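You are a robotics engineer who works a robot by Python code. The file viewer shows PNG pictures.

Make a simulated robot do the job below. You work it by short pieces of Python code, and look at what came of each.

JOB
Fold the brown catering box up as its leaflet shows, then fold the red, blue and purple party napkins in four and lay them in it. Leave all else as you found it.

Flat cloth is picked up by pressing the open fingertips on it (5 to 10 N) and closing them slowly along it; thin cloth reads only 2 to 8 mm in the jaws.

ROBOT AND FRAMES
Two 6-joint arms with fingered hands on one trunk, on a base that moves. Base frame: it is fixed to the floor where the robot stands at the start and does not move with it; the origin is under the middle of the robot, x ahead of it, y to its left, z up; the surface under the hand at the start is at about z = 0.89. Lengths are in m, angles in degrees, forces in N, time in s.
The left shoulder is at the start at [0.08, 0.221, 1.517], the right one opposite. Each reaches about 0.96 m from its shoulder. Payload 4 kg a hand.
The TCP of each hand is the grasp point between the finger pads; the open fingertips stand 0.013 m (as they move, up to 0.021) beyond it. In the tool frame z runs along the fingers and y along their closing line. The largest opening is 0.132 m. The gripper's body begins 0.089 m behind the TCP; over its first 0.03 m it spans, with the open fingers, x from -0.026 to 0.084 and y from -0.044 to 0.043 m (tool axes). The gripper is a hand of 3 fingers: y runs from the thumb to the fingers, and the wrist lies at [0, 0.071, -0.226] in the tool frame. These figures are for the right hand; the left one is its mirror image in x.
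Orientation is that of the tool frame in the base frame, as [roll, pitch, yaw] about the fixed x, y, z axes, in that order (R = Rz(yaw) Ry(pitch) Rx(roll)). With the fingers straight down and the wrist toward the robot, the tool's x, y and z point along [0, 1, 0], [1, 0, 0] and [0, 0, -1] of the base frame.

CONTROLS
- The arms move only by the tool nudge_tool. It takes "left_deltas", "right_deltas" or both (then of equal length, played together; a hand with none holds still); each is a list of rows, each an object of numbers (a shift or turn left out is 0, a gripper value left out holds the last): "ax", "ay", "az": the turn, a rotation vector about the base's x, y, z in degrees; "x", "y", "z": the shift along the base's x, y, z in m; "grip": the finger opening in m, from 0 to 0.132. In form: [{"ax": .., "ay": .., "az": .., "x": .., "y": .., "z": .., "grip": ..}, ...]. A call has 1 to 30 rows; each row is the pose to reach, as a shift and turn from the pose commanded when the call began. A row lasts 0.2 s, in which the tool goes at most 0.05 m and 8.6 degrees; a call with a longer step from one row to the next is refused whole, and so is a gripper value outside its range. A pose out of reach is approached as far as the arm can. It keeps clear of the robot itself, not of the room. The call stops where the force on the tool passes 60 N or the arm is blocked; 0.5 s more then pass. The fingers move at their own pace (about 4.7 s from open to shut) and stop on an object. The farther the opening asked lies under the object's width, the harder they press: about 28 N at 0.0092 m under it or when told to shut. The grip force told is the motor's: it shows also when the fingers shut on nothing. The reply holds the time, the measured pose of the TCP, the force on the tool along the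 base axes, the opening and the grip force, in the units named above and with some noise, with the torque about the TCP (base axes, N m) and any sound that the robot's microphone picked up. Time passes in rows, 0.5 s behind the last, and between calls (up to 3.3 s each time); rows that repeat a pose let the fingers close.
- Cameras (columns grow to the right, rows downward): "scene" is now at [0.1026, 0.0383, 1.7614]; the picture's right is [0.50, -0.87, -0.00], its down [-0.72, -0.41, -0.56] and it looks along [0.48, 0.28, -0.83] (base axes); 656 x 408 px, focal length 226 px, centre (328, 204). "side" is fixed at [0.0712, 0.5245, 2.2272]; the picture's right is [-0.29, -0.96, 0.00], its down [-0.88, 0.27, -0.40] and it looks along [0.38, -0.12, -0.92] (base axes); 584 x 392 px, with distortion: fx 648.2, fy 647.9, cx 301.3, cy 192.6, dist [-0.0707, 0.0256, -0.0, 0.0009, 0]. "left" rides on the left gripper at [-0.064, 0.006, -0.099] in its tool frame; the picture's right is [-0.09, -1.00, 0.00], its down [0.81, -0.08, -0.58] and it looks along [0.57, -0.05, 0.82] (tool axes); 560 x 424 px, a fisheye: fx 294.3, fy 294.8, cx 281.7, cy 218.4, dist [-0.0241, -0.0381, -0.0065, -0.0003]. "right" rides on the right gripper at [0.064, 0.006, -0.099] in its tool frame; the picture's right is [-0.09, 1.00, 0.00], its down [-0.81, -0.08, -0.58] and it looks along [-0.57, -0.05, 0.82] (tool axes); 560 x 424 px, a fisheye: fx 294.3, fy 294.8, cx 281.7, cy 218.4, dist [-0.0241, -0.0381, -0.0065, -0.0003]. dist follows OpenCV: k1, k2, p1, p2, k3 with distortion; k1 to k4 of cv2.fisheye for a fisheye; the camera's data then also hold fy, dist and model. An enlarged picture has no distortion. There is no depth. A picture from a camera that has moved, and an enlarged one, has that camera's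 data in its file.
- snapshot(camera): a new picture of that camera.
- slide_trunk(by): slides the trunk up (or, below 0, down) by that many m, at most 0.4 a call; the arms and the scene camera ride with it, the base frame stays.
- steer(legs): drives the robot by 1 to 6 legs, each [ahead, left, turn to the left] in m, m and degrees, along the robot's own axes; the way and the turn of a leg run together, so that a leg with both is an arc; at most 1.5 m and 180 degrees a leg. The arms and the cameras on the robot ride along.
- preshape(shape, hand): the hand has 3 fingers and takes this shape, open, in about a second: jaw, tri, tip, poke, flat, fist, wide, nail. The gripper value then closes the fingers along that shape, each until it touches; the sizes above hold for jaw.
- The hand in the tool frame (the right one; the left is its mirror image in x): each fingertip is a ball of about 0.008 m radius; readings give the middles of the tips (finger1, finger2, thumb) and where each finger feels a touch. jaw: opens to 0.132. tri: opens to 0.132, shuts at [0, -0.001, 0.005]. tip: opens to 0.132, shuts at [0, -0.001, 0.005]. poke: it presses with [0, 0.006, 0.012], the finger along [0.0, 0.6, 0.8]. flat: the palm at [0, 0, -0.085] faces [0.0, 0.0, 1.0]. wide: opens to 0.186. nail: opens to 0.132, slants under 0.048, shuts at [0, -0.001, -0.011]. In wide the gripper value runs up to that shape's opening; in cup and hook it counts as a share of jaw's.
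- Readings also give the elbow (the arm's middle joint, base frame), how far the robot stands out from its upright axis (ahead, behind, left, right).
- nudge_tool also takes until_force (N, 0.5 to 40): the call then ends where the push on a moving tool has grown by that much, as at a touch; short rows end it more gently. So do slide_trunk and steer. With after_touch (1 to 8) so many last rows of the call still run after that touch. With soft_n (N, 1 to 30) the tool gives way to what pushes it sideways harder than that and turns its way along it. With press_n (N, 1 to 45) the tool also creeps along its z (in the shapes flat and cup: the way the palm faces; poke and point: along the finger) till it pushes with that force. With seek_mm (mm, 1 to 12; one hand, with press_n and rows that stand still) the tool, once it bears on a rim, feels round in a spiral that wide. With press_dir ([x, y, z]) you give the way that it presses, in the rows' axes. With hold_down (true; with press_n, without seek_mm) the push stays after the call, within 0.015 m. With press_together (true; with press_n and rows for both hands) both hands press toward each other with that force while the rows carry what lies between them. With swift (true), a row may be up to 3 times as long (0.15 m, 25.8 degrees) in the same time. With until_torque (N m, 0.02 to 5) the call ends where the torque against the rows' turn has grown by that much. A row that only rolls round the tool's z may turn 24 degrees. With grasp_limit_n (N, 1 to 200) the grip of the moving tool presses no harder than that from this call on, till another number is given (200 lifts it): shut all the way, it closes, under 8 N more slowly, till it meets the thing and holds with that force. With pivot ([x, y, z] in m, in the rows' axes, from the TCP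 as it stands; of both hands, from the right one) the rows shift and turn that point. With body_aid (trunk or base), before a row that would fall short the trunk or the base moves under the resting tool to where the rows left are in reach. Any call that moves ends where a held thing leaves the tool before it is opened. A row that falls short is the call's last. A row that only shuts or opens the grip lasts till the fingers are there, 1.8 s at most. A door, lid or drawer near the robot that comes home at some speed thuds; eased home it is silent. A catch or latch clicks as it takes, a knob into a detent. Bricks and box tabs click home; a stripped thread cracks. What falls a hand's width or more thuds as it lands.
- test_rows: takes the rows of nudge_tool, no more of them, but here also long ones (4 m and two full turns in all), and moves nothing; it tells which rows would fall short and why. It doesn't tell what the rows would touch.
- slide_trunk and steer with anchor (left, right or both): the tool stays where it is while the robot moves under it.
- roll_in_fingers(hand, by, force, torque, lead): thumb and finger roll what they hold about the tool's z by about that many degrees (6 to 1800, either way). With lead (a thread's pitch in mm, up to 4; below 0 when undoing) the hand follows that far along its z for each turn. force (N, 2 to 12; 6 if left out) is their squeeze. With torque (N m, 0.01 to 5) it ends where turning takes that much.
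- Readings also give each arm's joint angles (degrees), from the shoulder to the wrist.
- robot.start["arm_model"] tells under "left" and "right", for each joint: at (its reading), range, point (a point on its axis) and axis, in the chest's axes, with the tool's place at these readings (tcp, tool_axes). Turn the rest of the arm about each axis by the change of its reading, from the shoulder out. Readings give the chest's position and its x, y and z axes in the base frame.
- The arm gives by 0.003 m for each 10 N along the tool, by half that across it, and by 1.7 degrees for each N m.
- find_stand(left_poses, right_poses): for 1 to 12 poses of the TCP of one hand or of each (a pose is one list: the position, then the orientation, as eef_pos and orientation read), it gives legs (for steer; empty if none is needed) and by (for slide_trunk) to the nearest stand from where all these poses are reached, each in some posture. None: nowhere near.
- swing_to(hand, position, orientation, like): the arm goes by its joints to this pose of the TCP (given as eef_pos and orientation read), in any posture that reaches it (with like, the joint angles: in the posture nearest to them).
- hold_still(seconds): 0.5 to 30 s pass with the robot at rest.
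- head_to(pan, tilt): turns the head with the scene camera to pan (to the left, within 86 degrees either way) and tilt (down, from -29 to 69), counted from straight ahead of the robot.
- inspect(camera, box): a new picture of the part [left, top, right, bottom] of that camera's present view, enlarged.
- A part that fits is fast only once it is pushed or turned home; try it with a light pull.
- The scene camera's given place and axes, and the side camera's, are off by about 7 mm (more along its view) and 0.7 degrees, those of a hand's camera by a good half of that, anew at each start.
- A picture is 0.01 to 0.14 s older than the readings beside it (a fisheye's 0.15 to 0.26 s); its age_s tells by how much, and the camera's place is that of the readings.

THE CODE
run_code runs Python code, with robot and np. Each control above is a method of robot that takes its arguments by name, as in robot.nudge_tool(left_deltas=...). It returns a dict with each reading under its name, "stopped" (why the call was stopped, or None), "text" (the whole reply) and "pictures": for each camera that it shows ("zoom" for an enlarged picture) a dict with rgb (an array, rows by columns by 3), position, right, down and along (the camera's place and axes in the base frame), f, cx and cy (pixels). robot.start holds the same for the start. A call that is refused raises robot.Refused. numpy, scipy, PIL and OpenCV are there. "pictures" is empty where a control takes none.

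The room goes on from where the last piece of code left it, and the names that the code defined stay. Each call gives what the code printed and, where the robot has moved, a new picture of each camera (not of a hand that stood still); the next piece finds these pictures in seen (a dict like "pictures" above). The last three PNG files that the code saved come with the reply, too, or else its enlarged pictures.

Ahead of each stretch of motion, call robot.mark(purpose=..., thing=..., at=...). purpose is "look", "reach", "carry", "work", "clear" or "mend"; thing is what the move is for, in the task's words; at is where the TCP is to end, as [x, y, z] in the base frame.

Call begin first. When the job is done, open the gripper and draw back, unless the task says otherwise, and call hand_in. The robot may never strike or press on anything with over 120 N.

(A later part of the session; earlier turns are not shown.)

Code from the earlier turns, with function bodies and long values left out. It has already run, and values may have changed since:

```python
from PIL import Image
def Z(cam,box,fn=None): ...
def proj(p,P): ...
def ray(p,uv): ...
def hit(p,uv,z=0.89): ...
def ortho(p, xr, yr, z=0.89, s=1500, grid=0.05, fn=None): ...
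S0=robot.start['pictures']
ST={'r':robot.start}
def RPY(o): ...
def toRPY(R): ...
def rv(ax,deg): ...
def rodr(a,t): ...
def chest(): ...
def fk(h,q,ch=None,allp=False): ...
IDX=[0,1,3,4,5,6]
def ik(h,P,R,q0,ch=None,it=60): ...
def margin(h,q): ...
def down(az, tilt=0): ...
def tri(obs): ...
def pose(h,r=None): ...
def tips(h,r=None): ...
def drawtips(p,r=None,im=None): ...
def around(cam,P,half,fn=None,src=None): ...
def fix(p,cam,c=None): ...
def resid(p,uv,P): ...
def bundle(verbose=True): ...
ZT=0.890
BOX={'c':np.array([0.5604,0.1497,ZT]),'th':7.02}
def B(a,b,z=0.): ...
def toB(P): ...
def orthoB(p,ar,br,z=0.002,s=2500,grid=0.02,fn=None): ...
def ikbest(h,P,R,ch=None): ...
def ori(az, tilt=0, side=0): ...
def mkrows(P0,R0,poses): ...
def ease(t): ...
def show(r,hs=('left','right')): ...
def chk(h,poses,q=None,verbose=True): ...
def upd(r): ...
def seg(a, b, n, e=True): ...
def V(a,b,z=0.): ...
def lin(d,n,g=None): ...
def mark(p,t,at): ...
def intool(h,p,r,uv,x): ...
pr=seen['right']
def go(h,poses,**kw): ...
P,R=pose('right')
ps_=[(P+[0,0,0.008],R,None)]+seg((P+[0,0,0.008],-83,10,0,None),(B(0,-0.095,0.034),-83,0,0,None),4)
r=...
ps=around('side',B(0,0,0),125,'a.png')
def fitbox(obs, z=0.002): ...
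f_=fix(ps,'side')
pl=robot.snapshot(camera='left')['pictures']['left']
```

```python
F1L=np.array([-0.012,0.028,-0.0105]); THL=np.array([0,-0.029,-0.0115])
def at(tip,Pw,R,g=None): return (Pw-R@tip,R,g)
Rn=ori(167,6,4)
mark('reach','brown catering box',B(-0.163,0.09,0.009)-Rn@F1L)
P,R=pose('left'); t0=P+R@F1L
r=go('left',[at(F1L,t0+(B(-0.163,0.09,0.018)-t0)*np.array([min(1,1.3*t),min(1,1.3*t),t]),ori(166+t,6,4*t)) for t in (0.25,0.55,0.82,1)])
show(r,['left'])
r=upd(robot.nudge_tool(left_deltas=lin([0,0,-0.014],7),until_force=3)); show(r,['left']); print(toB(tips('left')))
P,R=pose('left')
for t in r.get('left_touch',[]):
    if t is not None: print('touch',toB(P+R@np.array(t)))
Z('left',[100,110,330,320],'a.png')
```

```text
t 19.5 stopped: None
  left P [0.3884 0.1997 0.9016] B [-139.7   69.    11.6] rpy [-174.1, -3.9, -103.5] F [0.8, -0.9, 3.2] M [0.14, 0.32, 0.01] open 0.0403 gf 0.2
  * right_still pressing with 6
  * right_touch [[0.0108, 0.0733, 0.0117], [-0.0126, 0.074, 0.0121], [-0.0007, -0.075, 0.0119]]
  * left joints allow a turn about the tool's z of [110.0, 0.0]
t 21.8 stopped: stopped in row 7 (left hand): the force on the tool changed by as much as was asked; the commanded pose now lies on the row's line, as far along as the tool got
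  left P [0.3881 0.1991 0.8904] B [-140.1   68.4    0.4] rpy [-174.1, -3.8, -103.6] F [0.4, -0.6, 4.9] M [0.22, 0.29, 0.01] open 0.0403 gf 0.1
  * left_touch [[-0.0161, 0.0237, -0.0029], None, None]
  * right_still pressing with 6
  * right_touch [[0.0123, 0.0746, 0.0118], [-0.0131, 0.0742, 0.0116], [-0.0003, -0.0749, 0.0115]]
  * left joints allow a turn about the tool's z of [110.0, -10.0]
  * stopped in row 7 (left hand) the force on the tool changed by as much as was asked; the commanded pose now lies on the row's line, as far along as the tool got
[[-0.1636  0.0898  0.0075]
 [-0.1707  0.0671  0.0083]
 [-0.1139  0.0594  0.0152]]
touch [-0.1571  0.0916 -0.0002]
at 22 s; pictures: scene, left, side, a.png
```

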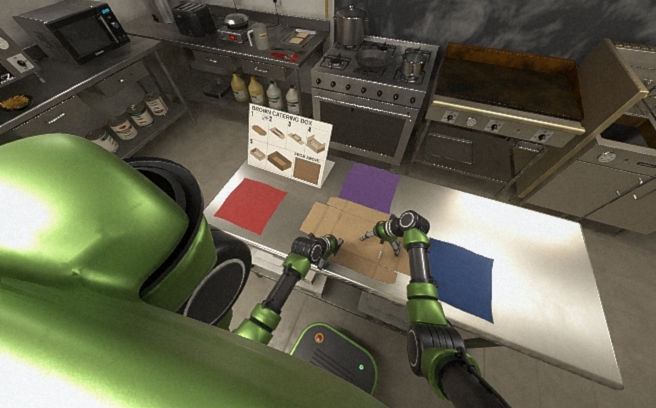

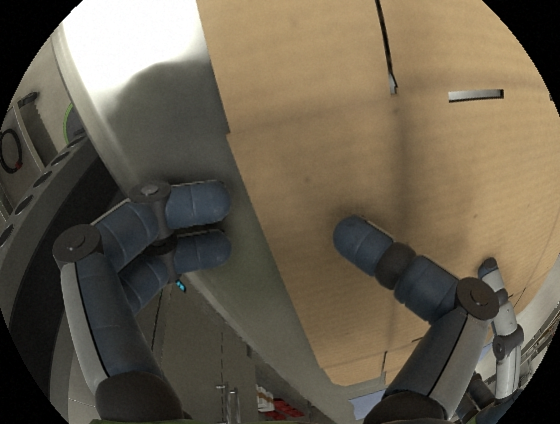

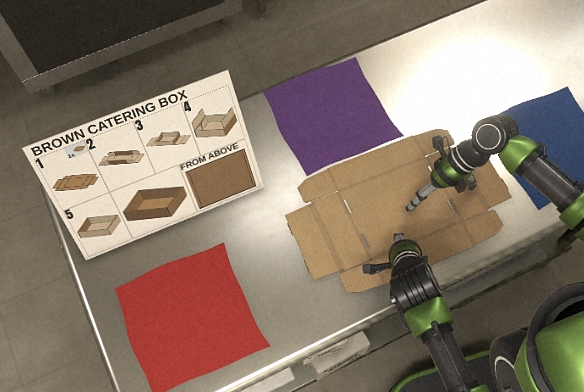

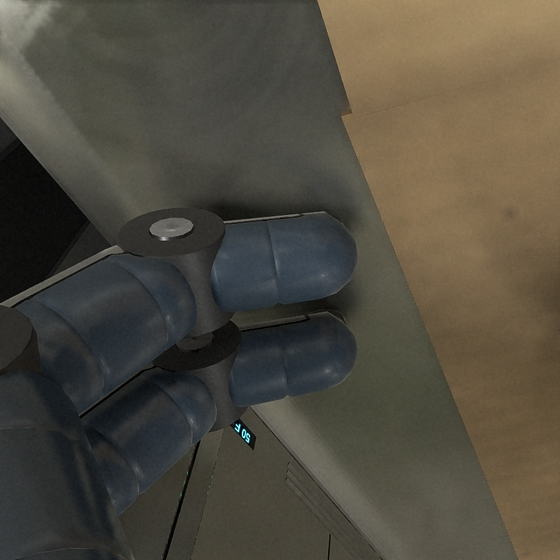

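```python
def touches(h,r=None):
    r=r or ST['r']; P,R=pose(h,r)
    return [None if t is None else (1000*toB(P+R@np.array(t))).round(1).tolist() for t in r.get(h+'_touch',[])]
def st(h):
    r=ST['r']; print('t',r['clock'],'stop:',r['stopped']); P,R=pose(h)
    print('  ',h,'tcpB',(1000*toB(P)).round(1),'tipsB',(1000*toB(tips(h))).round(1).tolist(),'\n   touch',touches(h),'F(B)',(np.array(r[h+'_ft_force'])@rv([0,0,1],BOX['th'])).round(1),'open',r[h+'_opening'],'gf',r[h+'_grasp_force'])
    for k in r:
        if 'sound' in k or 'heard' in k or 'mic' in k: print('  SOUND',k,r[k])
    for ln in r['text'].split('\n'):
        if any(w in ln for w in ('click','sound','thud','heard','short','left the','microphone')): print('  >>',ln)
mark('work','brown catering box',pose('left')[0]+V(0.012,0))
r=upd(robot.nudge_tool(left_deltas=lin(V(0.012,0),6),press_n=3,press_dir=[0,0,-1])); st('left'); st('right')
Z('left',[100,110,330,320],'a.png')
```

```text
t 23.6 stop: None
   left tcpB [-129.    68.4    1.8] tipsB [[-154.2, 89.3, 8.1], [-159.7, 67.1, 9.7], [-102.8, 59.5, 16.6]] 
   touch [[-149.2, 92.0, -0.1], None, None] F(B) [-3.  -1.5  4.3] open 0.0409 gf 0.0
t 23.6 stop: None
   right tcpB [-13.5 -94.3  14.2] tipsB [[-0.9, -168.7, 9.9], [-24.8, -168.2, 9.7], [-13.8, -18.8, 9.7]] 
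   touch [[-1.9, -168.6, 2.4], [-24.9, -168.1, 2.8], [-13.4, -20.0, 2.4]] F(B) [ 2.3 -0.1  5.8] open 0.1317 gf 0.0
at 24 s; pictures: scene, left, side, a.png
```

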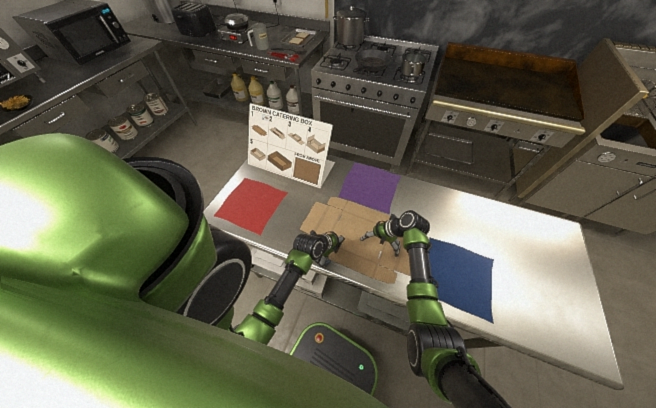

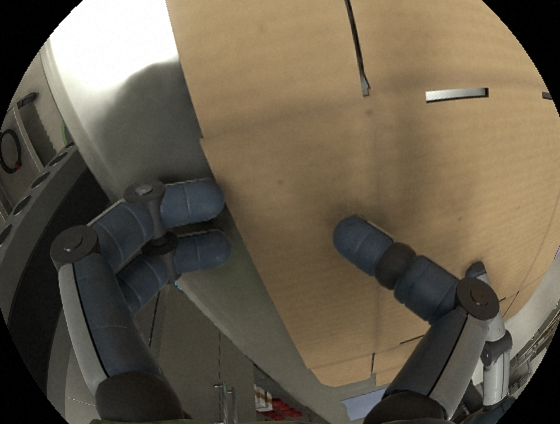

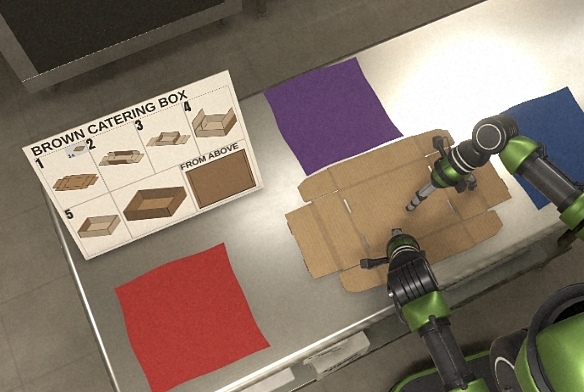

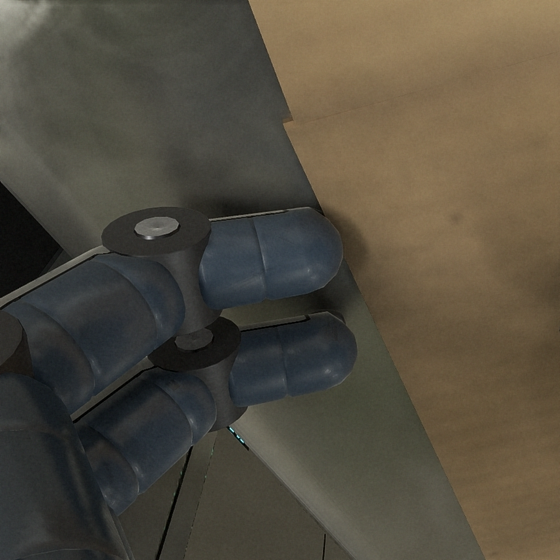

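```python
def drow(d,g=None):
    r=dict(x=float(d[0]),y=float(d[1]),z=float(d[2]))
    if g is not None: r['grip']=g
    return r
rows=[drow(V(0.063*(1-np.cos(np.radians(f)))+0.0007*min(1,f/5),0,0.063*np.sin(np.radians(f)))) for f in (2,5,9,14,19,24,29,35)]
mark('work','brown catering box',pose('left')[0]+V(0.012,0,0.036))
r=upd(robot.nudge_tool(left_deltas=rows)); st('left'); st('right')
ps=around('side',B(0,0,0),125,'a.png')
```

```text
t 25.7 stop: None
   left tcpB [-116.    68.3   37.4] tipsB [[-139.4, 89.7, 45.0], [-146.7, 67.0, 45.3], [-89.9, 59.3, 52.2]] 
   touch [] F(B) [ 0.1 -1.3  3. ] open 0.0403 gf 0.2
t 25.7 stop: None
   right tcpB [-13.3 -94.2  14.1] tipsB [[-0.8, -168.7, 9.8], [-24.7, -168.1, 9.6], [-13.4, -18.7, 9.6]] 
   touch [[-1.2, -168.1, 2.6], [-24.5, -168.3, 2.1], [-13.8, -19.3, 2.8]] F(B) [ 1.7 -0.6  5.7] open 0.1317 gf 0.0
at 26 s; pictures: scene, left, side, a.png
```

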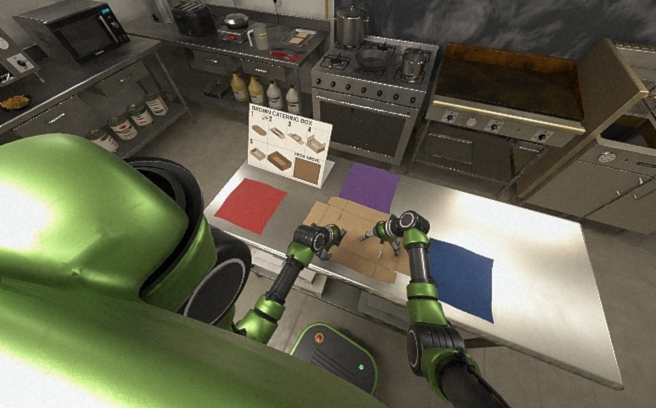

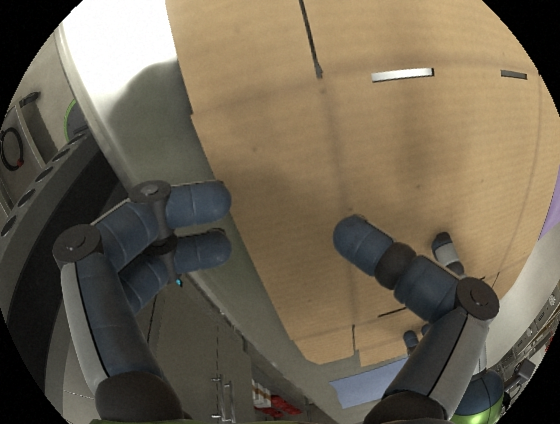

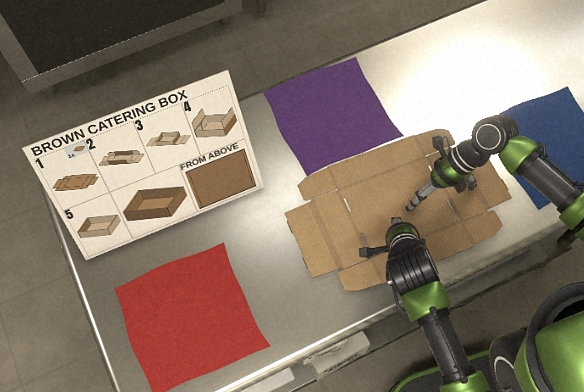

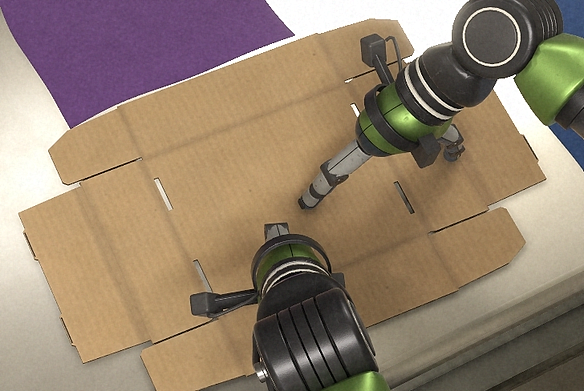

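```python
pl=seen['left']
a=orthoB(fix(pl,'left'),(-0.2,-0.02),(-0.05,0.22),s=3000)
pz=around('side',B(-0.1,0.12,0),50); b=orthoB(fix(pz,'side'),(-0.2,-0.02),(-0.05,0.22),s=3000)
Image.fromarray(np.vstack([a,b])).save('a.png')
Z('scene',[310,235,410,295],'b.png')
Z('right',[0,230,300,424],'c.png')
```

```text
at 26 s; pictures: a.png, b.png, c.png
```

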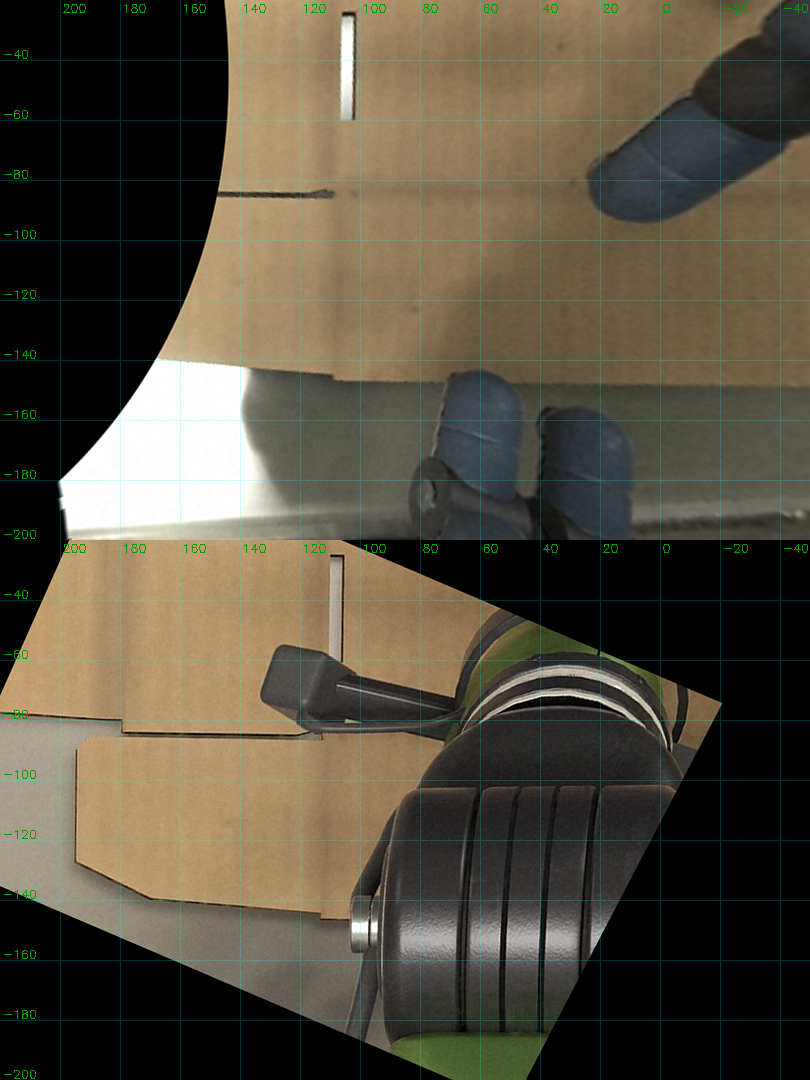

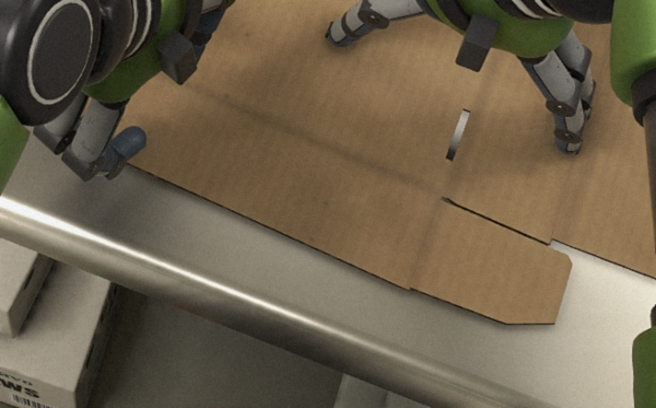

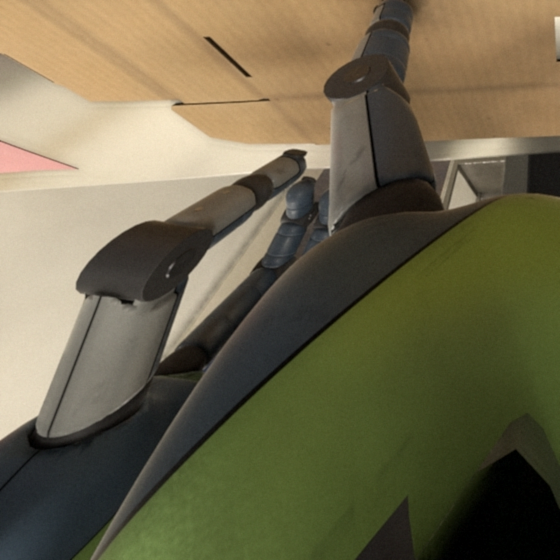

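```python
f_=fix(ps,'side')
fitbox([(f_,(163,194),(0.046,0.107)),(f_,(404,197),(-0.046,-0.107)),(f_,(18,213),(0.081,0.2446)),(f_,(82,361),(-0.0806,0.2446)),(f_,(546,180),(-0.0805,-0.2446))])
mark('work','brown catering box',pose('right')[0])
r=upd(robot.nudge_tool(right_deltas=[dict(x=0.0)]*4,press_n=20,press_dir=[0,0,-1],hold_down=True)); st('right')
F1J=np.array([-0.012,0.023,0.005])
Rn=ori(158,11,6)
mark('mend','brown catering box',B(-0.160,0.06,0.01)-Rn@F1J)
r=upd(robot.preshape(shape='jaw',hand='left')); st('left')
```

```text
box [0.5362 0.1464] 4.975877626882384 res mm [0.6 1.1 1.1 1.3 0.8]
t 26.8 stop: None
   right tcpB [-13.1 -94.7  13.4] tipsB [[0.8, -168.9, 9.0], [-22.2, -169.8, 8.0], [-14.6, -19.2, 9.1]] 
   touch [[-0.4, -170.7, 3.0], [-23.8, -171.1, 3.0], [-15.2, -18.6, 2.0]] F(B) [-0.1 -0.5 19.6] open 0.1319 gf 0.0
t 27.7 stop: None
   left tcpB [-119.8   65.8   37.7] tipsB [[-182.4, 99.0, 23.4], [-190.6, 75.3, 25.3], [-49.2, 42.2, 40.3]] 
   touch [] F(B) [ 0.3 -1.7  3. ] open 0.1302 gf 0.2
at 28 s; pictures: scene, left, side
```

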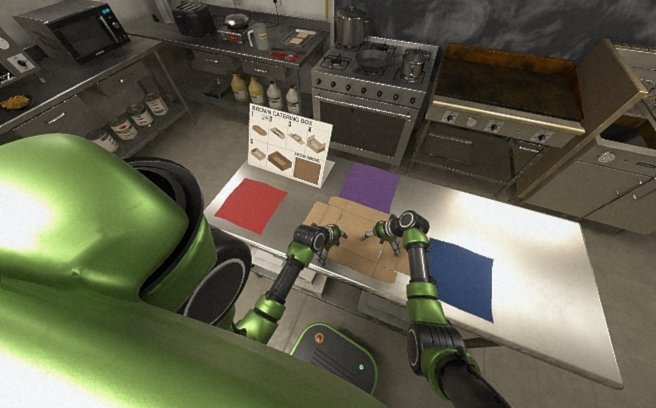

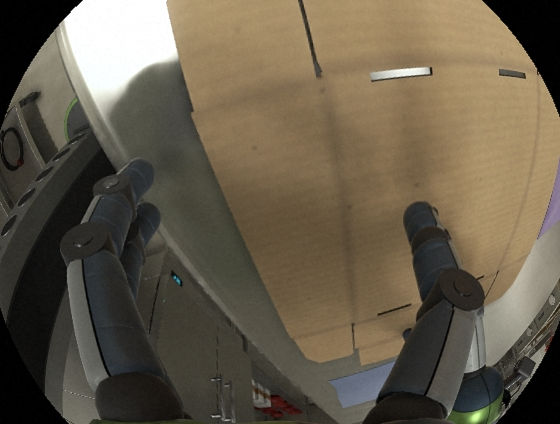

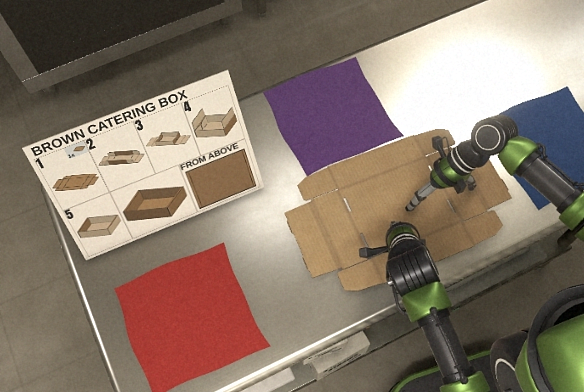

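```python
P,R=pose('left'); Pe=B(-0.160,0.06,0.020)-Rn@F1J
n=17; ps_=[]
for i in range(1,n+1):
    t=ease(i/n); Pi=P+(Pe-P)*t; Pi[2]=P[2]+(Pe[2]-P[2])*t**2
    ps_.append((Pi,ori(166.5-8.5*t,6+5*t,4+2*t),0.03))
r=go('left',ps_); st('left')
r=upd(robot.nudge_tool(left_deltas=lin([0,0,-0.014],7),until_force=3)); st('left')
Z('left',[120,90,380,320],'a.png')
```

```text
t 32.4 stop: None
   left tcpB [-145.1   40.2   31.1] tipsB [[-158.9, 60.6, 20.3], [-170.6, 38.7, 23.8], [-124.0, 28.8, 31.8]] 
   touch [] F(B) [ 0.7 -1.3  3. ] open 0.0299 gf 0.1
t 34.6 stop: stopped in row 7 (left hand): the force on the tool changed by as much as was asked; the commanded pose now lies on the row's line, as far along as the tool got
   left tcpB [-144.    40.4   19.6] tipsB [[-157.8, 60.8, 8.8], [-169.4, 38.9, 12.3], [-122.9, 29.0, 20.3]] 
   touch [[-154.5, 61.5, -0.7], None, None] F(B) [ 0.3 -0.8  3.3] open 0.0299 gf 0.2
at 35 s; pictures: scene, left, side, a.png
```

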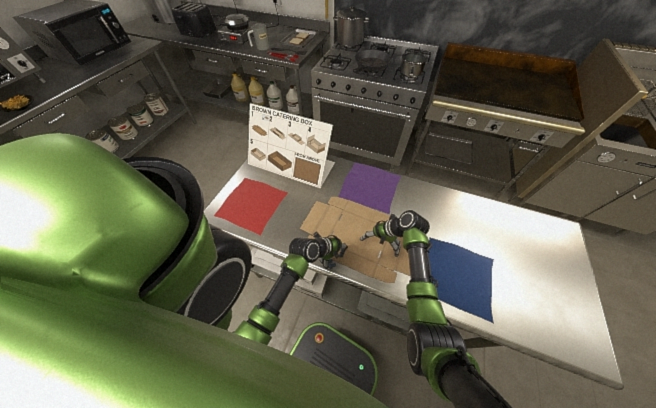

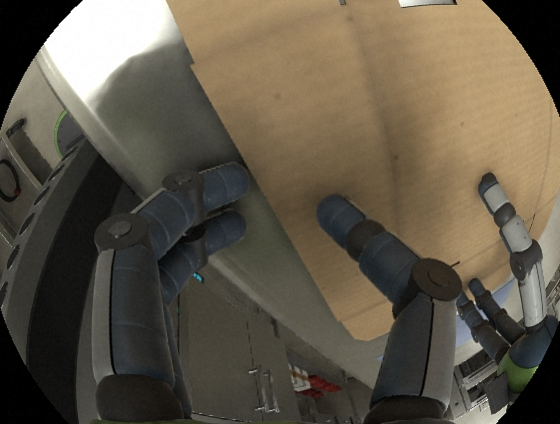

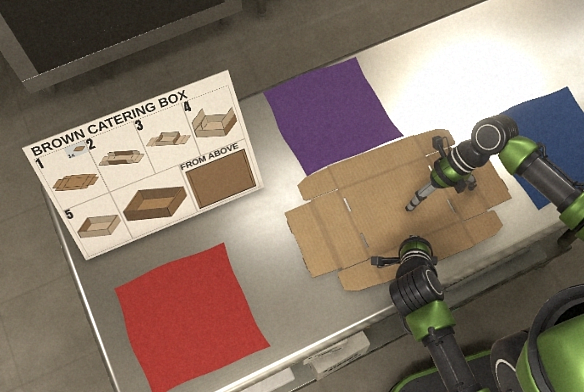

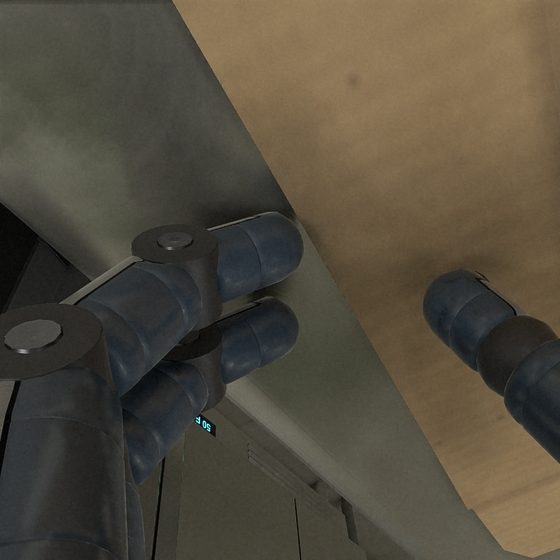

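```python
mark('work','brown catering box',pose('left')[0]+V(0.012,0))
r=upd(robot.nudge_tool(left_deltas=lin(V(0.012,0),7),press_n=7,press_dir=[0,0,-1])); st('left'); st('right')
pk=Z('left',[160,110,300,250],'a.png'); pk2=Z('right',[0,150,200,330],'b.png')
```

```text
t 36.6 stop: None
   left tcpB [-135.6   39.6   20.7] tipsB [[-152.2, 60.1, 9.0], [-161.0, 38.0, 13.6], [-114.4, 28.3, 21.2]] 
   touch [[-149.2, 62.9, 0.5], None, None] F(B) [-6.1 -3.2 10.7] open 0.031 gf 0.1
t 36.6 stop: None
   right tcpB [-13.  -94.5  13.2] tipsB [[1.5, -168.6, 9.1], [-22.9, -168.4, 8.7], [-15.5, -20.9, 9.1]] 
   touch [[-0.2, -167.9, 2.3], [-22.6, -172.1, 2.5], [-15.0, -19.4, 2.3]] F(B) [ 2.3 -0.7 17.5] open 0.1299 gf 0.1
at 37 s; pictures: scene, left, side, a.png, b.png
```

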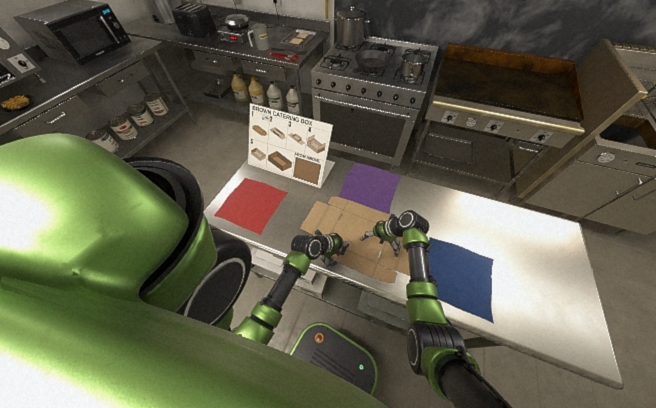

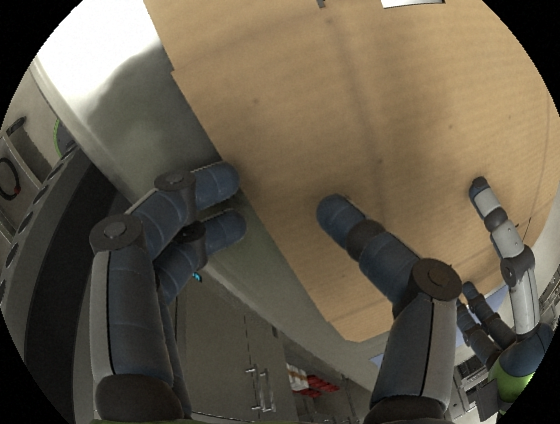

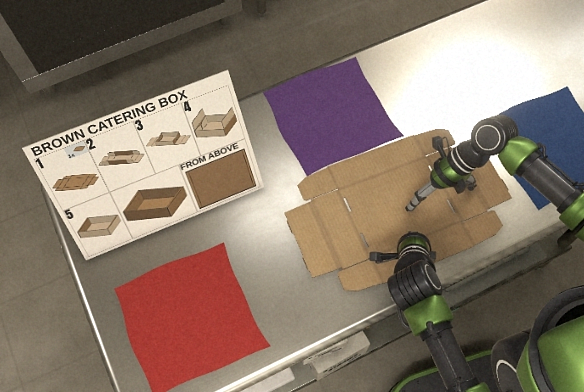

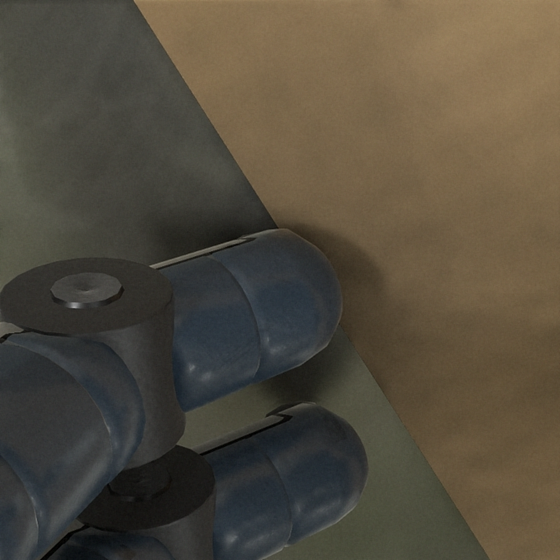

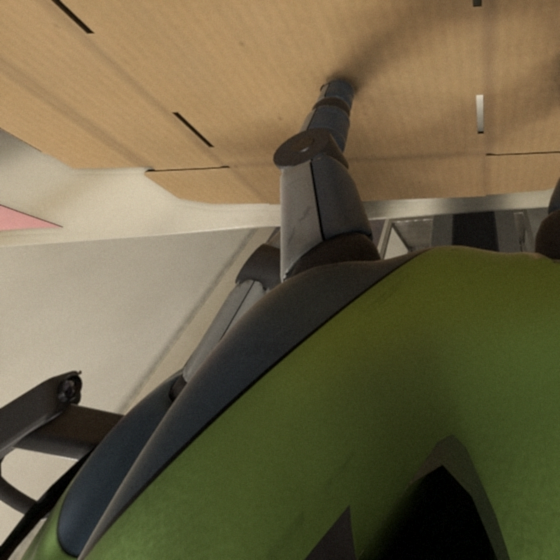

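```python
def arcrows(fs,inw,pre=0.0055,up0=0.002,Lw=0.063):
    # inw: +1 = inward is +a (box frame vector given), preload turns with the wall
    rows=[]
    for f in fs:
        c,s=np.cos(np.radians(f)),np.sin(np.radians(f)); pr=pre*(1-0.45*s)
        d_in=Lw*(1-c)+pr*c-pre; dz=Lw*s-pr*s+up0
        rows.append(drow(inw*d_in+np.array([0,0,dz])))
    return rows
mark('work','brown catering box',pose('left')[0]+V(0.014,0,0.04))
r=upd(robot.nudge_tool(left_deltas=arcrows((2,6,12,19,26,33,40),V(1,0),pre=0.006))); st('left'); st('right')
ps=around('side',B(0,0,0),125,'a.png')
```

```text
t 38.6 stop: None
   left tcpB [-120.2   40.5   57.8] tipsB [[-133.1, 59.6, 48.4], [-145.6, 38.9, 50.5], [-99.1, 29.0, 58.5]] 
   touch [] F(B) [ 0.4 -1.3  3.3] open 0.0299 gf 0.1
t 38.6 stop: None
   right tcpB [-12.7 -94.1  13.2] tipsB [[1.5, -168.3, 9.1], [-22.8, -168.0, 8.7], [-14.8, -18.8, 9.8]] 
   touch [[0.2, -169.4, 3.4], [-22.5, -170.1, 2.3], [-15.0, -18.7, 2.2]] F(B) [ 0.  -1.  18.8] open 0.1305 gf 0.0
at 39 s; pictures: scene, left, side, a.png
```

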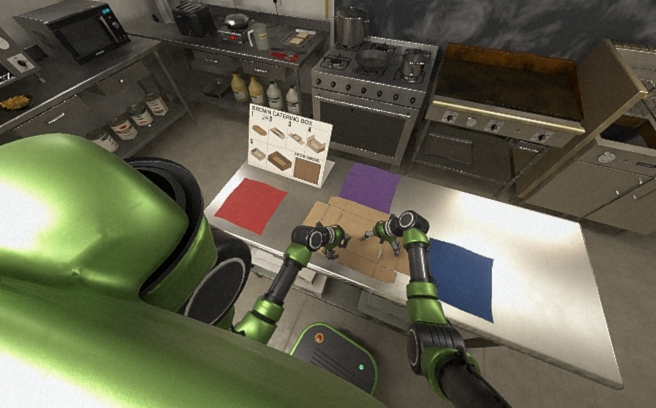

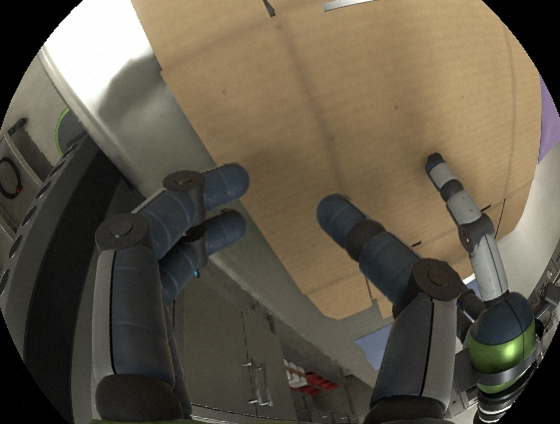

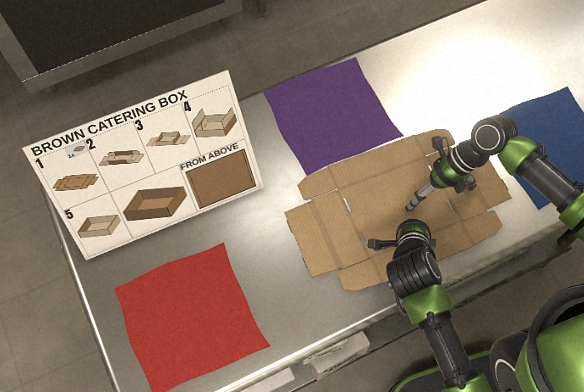

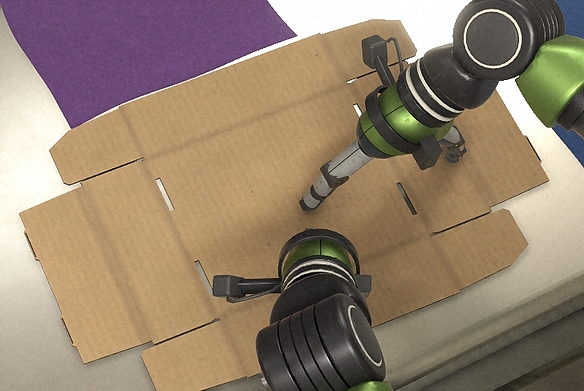

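```python
f_=fix(ps,'side')
fitbox([(f_,(165,194),(0.046,0.107)),(f_,(407,198),(-0.046,-0.107)),(f_,(19,213),(0.081,0.2446)),(f_,(83,362),(-0.0806,0.2446)),(f_,(548,181),(-0.0805,-0.2446))])
a=orthoB(fix(seen['left'],'left'),(-0.26,-0.1),(-0.15,0.2),z=0,s=3000)
pz=Z('scene',[280,230,420,310]); b=orthoB(fix(pz,'scene'),(-0.26,-0.1),(-0.15,0.2),z=0,s=3000)
Image.fromarray(np.vstack([a,b])).save('a.png')
for P,az,t in [(B(-0.205,0.04,0.002),158,25),(B(-0.205,0.04,0.002),165,25),(B(-0.16,0.04,0.05),160,10),(B(-0.11,0.04,0.05),160,5)]:
    q,e=ik('left',P,down(az,t),ST['r']['left_joint angles']); print(P,az,t,round(e,4),q[IDX].round(0))
    P0,R0=pose('left'); print(robot.test_rows(left_deltas=mkrows(P0,R0,[(P,down(az,t),None)]))['text'].split('\n')[0])
```

```text
box [0.5369 0.1464] 4.8571174791103555 res mm [0.3 1.2 1.  1.  1.4]
[0.3292 0.1689 0.892 ] 158 25 0.0 [  4. -40. 112.  67. -26. 103.]
every row is in reach
[0.3292 0.1689 0.892 ] 165 25 0.0 [ -6. -40. 113.  46. -11. 131.]
every row is in reach
[0.3741 0.1727 0.94  ] 160 10 0.0 [ -3. -29. 122.  18. -46. 156.]
every row is in reach
[0.4239 0.1769 0.94  ] 160 5 0.0 [ -3. -18. 116.  15. -55. 159.]
every row is in reach
at 39 s; pictures: scene, side, a.png
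```

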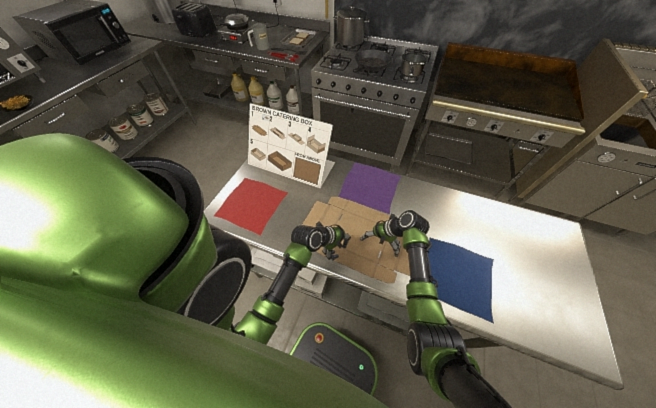

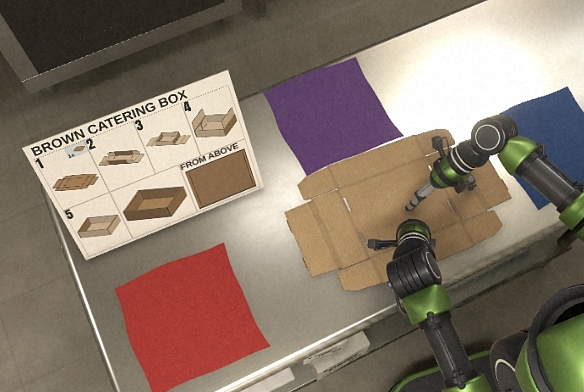

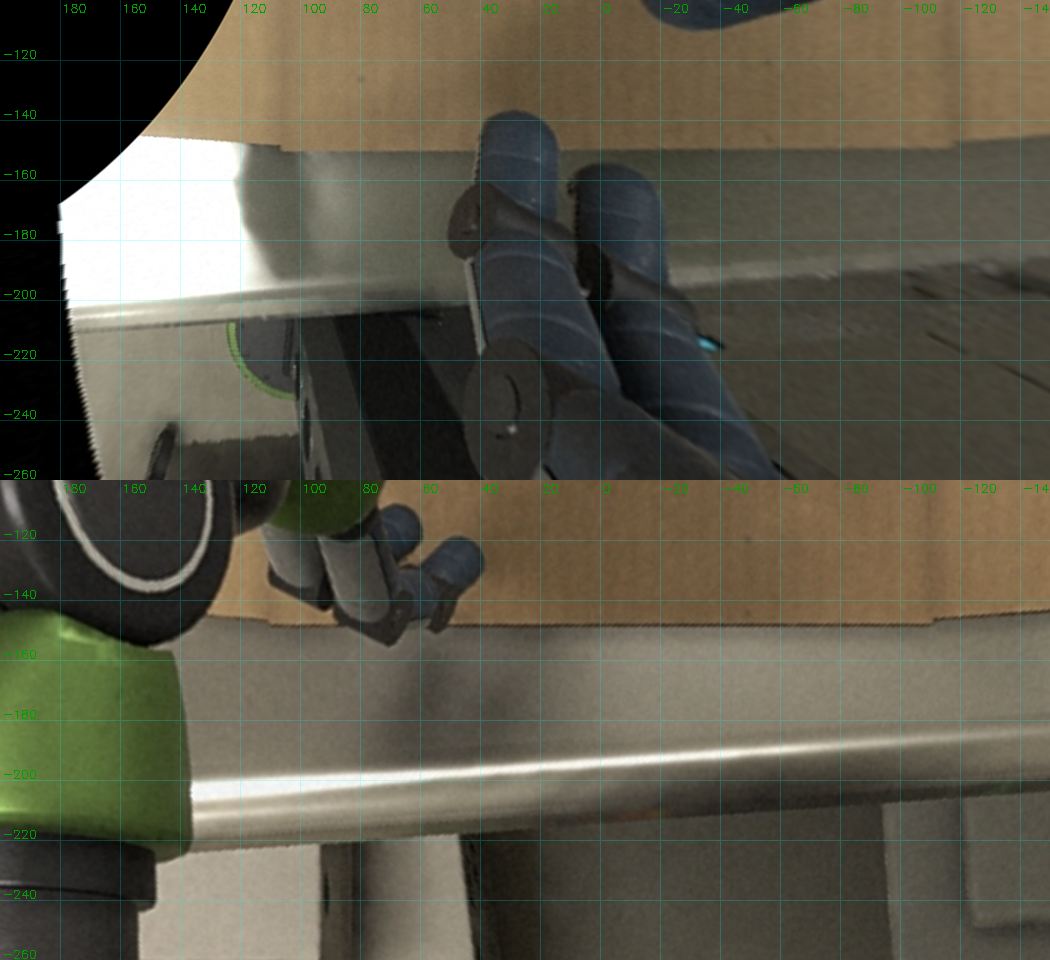

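```python
TAB={'p':B(-0.194,0.05),'th':8.6}
mark('work','brown catering box',pose('right')[0]+V(-0.082,0))
n=13; rows=[drow(V(-0.082*ease(i/n),0)) for i in range(1,n+1)]
r=upd(robot.nudge_tool(right_deltas=rows,press_n=14,press_dir=[0,0,-1],hold_down=True)); st('right')
ps=around('side',B(-0.06,0,0),125,'a.png')
```

```text
t 41.8 stop: None
   right tcpB [-92.1 -94.2  14. ] tipsB [[-78.0, -167.8, 8.8], [-101.5, -167.1, 8.0], [-94.3, -20.5, 10.1]] 
   touch [[-78.9, -168.1, 2.5], [-101.1, -169.4, 2.7], [-94.5, -19.6, 2.4]] F(B) [ 6.3 -0.1 14.6] open 0.1319 gf 0.1
at 42 s; pictures: scene, right, side, a.png
```

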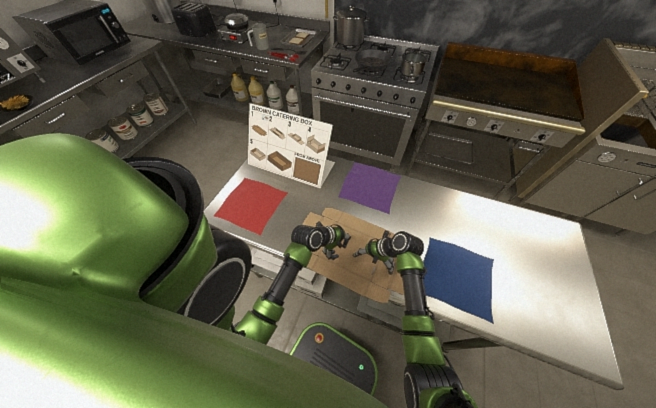

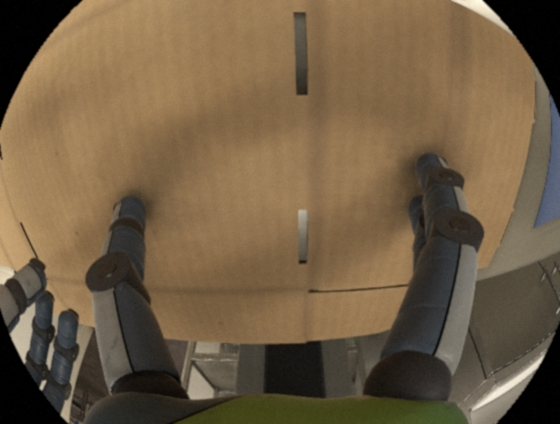

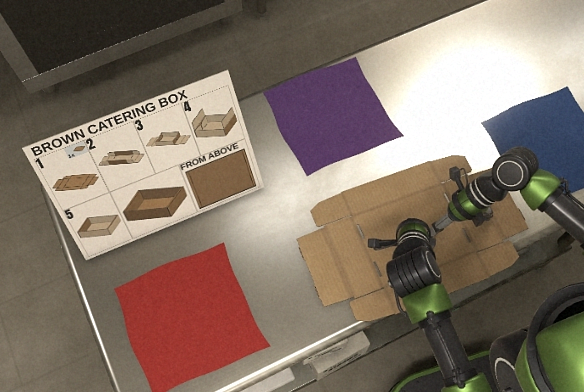

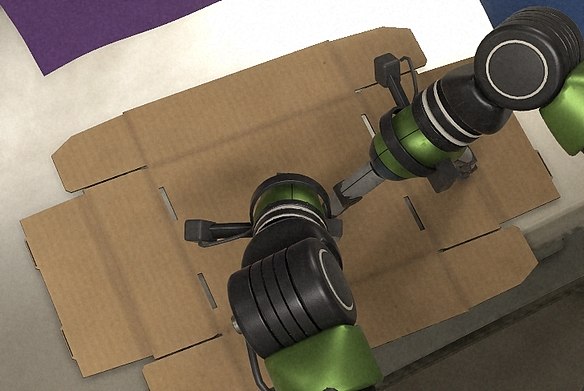

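```python
f_=fix(ps,'side')
fitbox([(f_,(168,203),(0.046,0.107)),(f_,(207,290),(-0.046,0.107)),(f_,(415,212),(-0.046,-0.107)),(f_,(19,222),(0.081,0.2446)),(f_,(81,377),(-0.0806,0.2446)),(f_,(560,197),(-0.0805,-0.2446))])
print('table edge',toB(TAB['p']),'right',toB(tips('right')),'left',toB(tips('left')))
from scipy.interpolate import PchipInterpolator
def spline(keys,n,tip=np.zeros(3),T=None,e=True):
    # keys: (P of the tip, az, tilt, side, grip); returns poses
    K=np.array([np.r_[k[0],k[1],k[2],k[3]] for k in keys],float)
    if T is None:
        d=np.maximum(np.linalg.norm(np.diff(K[:,:3],axis=0),axis=1)/0.02,np.linalg.norm(np.diff(K[:,3:],axis=0),axis=1)/7)+0.3
        T=np.r_[0,np.cumsum(d)]
    T=np.array(T,float)/T[-1]; S=PchipInterpolator(T,K); out=[]
    for i in range(1,n+1):
        t=ease(i/n) if e else i/n; v=S(t); R=ori(*v[3:]); j=min(len(keys)-1,int(np.searchsorted(T,t-1e-9)))
        out.append((v[:3]-R@tip,R,keys[j][4]))
    return out
def curkey(h,tip=np.zeros(3),az0=0):
    P,R=pose(h)
    # R = down(az,tilt) @ Ry(side)
    y=R[:,1]; az=np.degrees(np.arctan2(y[1],y[0])); az+=360*np.round((az0-az)/360); tilt=np.degrees(np.arcsin(-y[2]))
    M=down(az,tilt).T@R; side=np.degrees(np.arctan2(M[0,2],M[0,0]))
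    return (P+R@tip,az,tilt,side,None)
F1J=np.array([-0.012,0.028,0.005])
k0=curkey('left',F1J,160); print(k0)
keys=[k0,(B(-0.150,0.07,0.035),158,20,3,0.04),(B(-0.166,0.07,0.012),158,26,0,0.04),(B(-0.162,0.07,-0.010),158,28,0,0.04),(B(-0.142,0.07,-0.012),158,28,0,0.04)]
ps_=spline(keys,16,F1J); chk('left',ps_)
for P,R,g in ps_: print((1000*toB(P+R@F1J)).round(0),(1000*toB(P+R@np.array([0,-0.029,0.004]))).round(0))
P0,R0=pose('left'); print(robot.test_rows(left_deltas=mkrows(P0,R0,ps_))['text'].split('\n')[0])
```

```text
box [0.464  0.1401] 3.8064086030576196 res mm [0.6 0.7 1.7 2.1 1.7 0.8]
table edge [-0.1217  0.0479  0.    ] right [[-0.0018 -0.1678  0.0088]
 [-0.0253 -0.1675  0.008 ]
 [-0.0208 -0.0207  0.0101]] left [[-0.0608  0.0581  0.0483]
 [-0.0729  0.0372  0.0504]
 [-0.0261  0.0282  0.0582]]
(array([0.3938, 0.1964, 0.9361]), np.float64(158.28331289924623), np.float64(10.936947444786638), np.float64(6.213286957688239), None)
left bad [] min margin 22.1 end [ 13. -40. 111.  77. -33.  91.]
[-73.  62.  46.] [-28.  27.  59.]
[-83.  63.  46.] [-38.  28.  60.]
[-94.  64.  45.] [-49.  30.  60.]
[-105.   66.   44.] [-61.  31.  60.]
[-117.   67.   43.] [-73.  33.  59.]
[-129.   68.   41.] [-85.  34.  59.]
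[-140.   69.   38.] [-97.  35.  58.]
[-149.   70.   35.] [-107.   36.   56.]
[-158.   70.   28.] [-117.   37.   51.]
[-165.   70.   17.] [-124.   37.   42.]
[-166.   70.    6.] [-125.   37.   32.]
[-164.   70.   -6.] [-124.   37.   22.]
[-161.   70.  -10.] [-121.   37.   17.]
[-155.   70.  -11.] [-115.   37.   16.]
[-148.   70.  -12.] [-108.   37.   16.]
[-142.   70.  -12.] [-102.   37.   16.]
left hand would fall short: row 9, 10, 11, 12, 13, 14, 15, 16 (row 9: the arm would meet the robot's body; short by 0.011 m and 3.0 degrees; the last pose is in reach with the trunk moved by 0.05 m; with body_aid the robot looks for a place from which the rows are in reach)
at 42 s; pictures: scene, side
```

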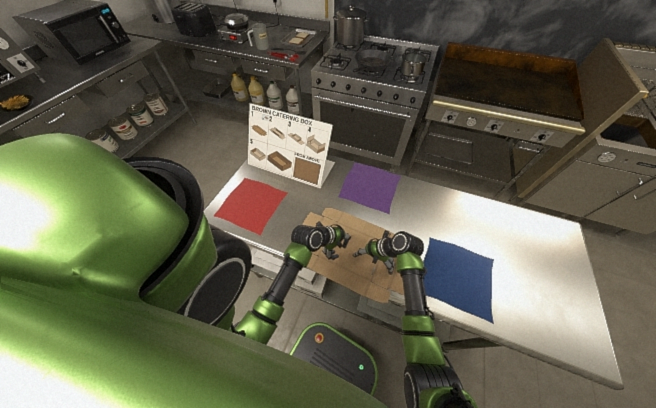

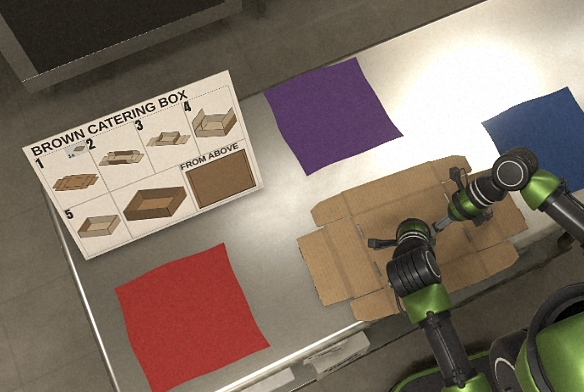

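```python
def wallpt(f,rho,off=0.009,hinge=0.0865):
    # returns (distance from box middle, z) of a ball behind a wall raised by f degrees
    c,s=np.cos(np.radians(f)),np.sin(np.radians(f))
    return hinge+rho*c+off*s, 0.001+rho*s-off*c
F1J=np.array([-0.012,0.033,0.005]); bb=0.092
k0=curkey('left',F1J,160)
keys=[k0,(B(-0.148,bb,0.032),152,15,3,0.05),(B(-0.163,bb,0.010),150,19,2,0.05),(B(-0.160,bb,-0.006),150,20,2,0.05),(B(-0.148,bb,-0.007),150,20,2,0.05)]
pa=spline(keys,14,F1J)
pb=[]
for f,rho,t in [(8,.060,19),(18,.059,17),(30,.058,14),(42,.056,11),(54,.054,8),(66,.052,6),(78,.050,5),(90,.05,5)]:
    d,z=wallpt(f,rho); pb.append(at(F1J,B(-d,bb,z),ori(150+f/15,t,2),0.05))
chk('left',pa+pb)
for P,R,g in pa[-6:]+pb: print((1000*toB(P+R@F1J)).round(0),(1000*toB(P+R@np.array([0,-0.034,0.004]))).round(0))
P0,R0=pose('left'); print(robot.test_rows(left_deltas=mkrows(P0,R0,pa+pb))['text'].split('\n')[0])
```

```text
left bad [] min margin 24.5 end [  6. -23. 121.  26. -60. 146.]
[-160.   92.   19.] [-114.   47.   41.]
[-163.   92.    8.] [-117.   47.   31.]
[-162.   92.   -3.] [-116.   47.   21.]
[-159.   92.   -6.] [-114.   47.   18.]
[-153.   92.   -7.] [-108.   47.   17.]
[-148.   92.   -7.] [-103.   47.   17.]
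[-147.   92.    0.] [-101.   48.   24.]
[-145.   92.   11.] [-98.  48.  32.]
[-141.   92.   22.] [-93.  48.  40.]
[-134.   92.   32.] [-84.  48.  46.]
[-126.   92.   39.] [-74.  48.  50.]
[-116.   92.   45.] [-64.  49.  53.]
[-106.   92.   48.] [-53.  50.  55.]
[-95.  92.  51.] [-42.  50.  58.]
left hand would fall short: row 6, 7, 8, 9, 10, 11, 12, 13, 14, 15, 16, 17 (row 6: the arm would meet the robot's body; short by 0.009 m and 1.0 degrees; another posture of the arm reaches the last pose; with body_aid the robot looks for a place from which the rows are in reach)
at 42 s; pictures: scene, side
```

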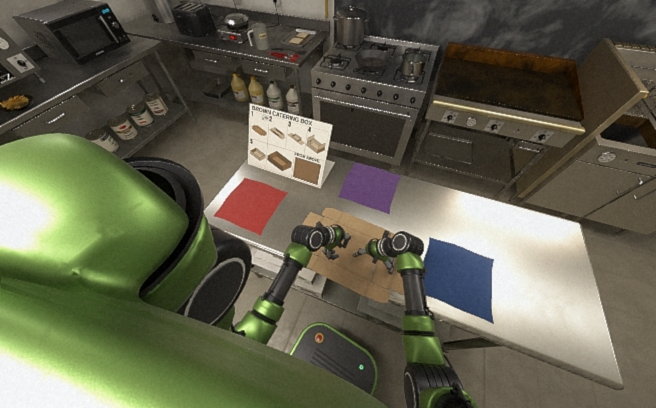

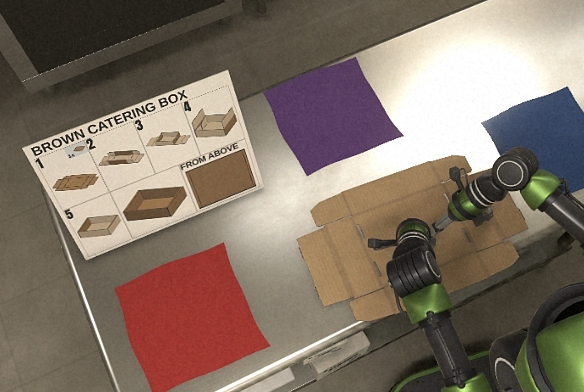

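```python
def nearplan(bb,az):
    keys=[k0,(B(-0.148,bb,0.032),az,15,3,0.05),(B(-0.163,bb,0.010),az,19,2,0.05),(B(-0.160,bb,-0.006),az,20,2,0.05),(B(-0.148,bb,-0.007),az,20,2,0.05)]
    pa=spline(keys,14,F1J); pb=[]
    for f,rho,t in [(8,.060,19),(18,.059,17),(30,.058,14),(42,.056,11),(54,.054,8),(66,.052,6),(78,.050,5),(90,.05,5)]:
        d,z=wallpt(f,rho); pb.append(at(F1J,B(-d,bb,z),ori(az,t,2),0.05))
    return pa,pb
for bb,az in [(0.075,165),(0.06,162),(0.05,160),(0.09,170)]:
    pa,pb=nearplan(bb,az); Q=chk('left',pa+pb); print(bb,az,Q[10][IDX].round(0),Q[:,6].max().round(0))
    print(robot.test_rows(left_deltas=mkrows(P0,R0,pa+pb))['text'].split('\n')[0][:150])
```

```text
left bad [] min margin 9.7 end [ -0. -23. 121.  14. -55. 162.]
0.075 165 [  5. -40. 117.  46. -26. 128.] 162.0
every row is in reach
left bad [] min margin 9.6 end [ -3. -23. 121.  14. -55. 162.]
0.06 162 [ -0. -40. 117.  44. -25. 131.] 162.0
every row is in reach
left bad [] min margin 9.5 end [ -5. -23. 121.  15. -55. 162.]
0.05 160 [ -3. -40. 117.  42. -24. 134.] 162.0
every row is in reach
left bad [] min margin 6.7 end [  2. -24. 121.  12. -54. 165.]
0.09 170 [  7. -41. 117.  43. -24. 131.] 165.0
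every row is in reach
at 42 s; pictures: scene, side
```

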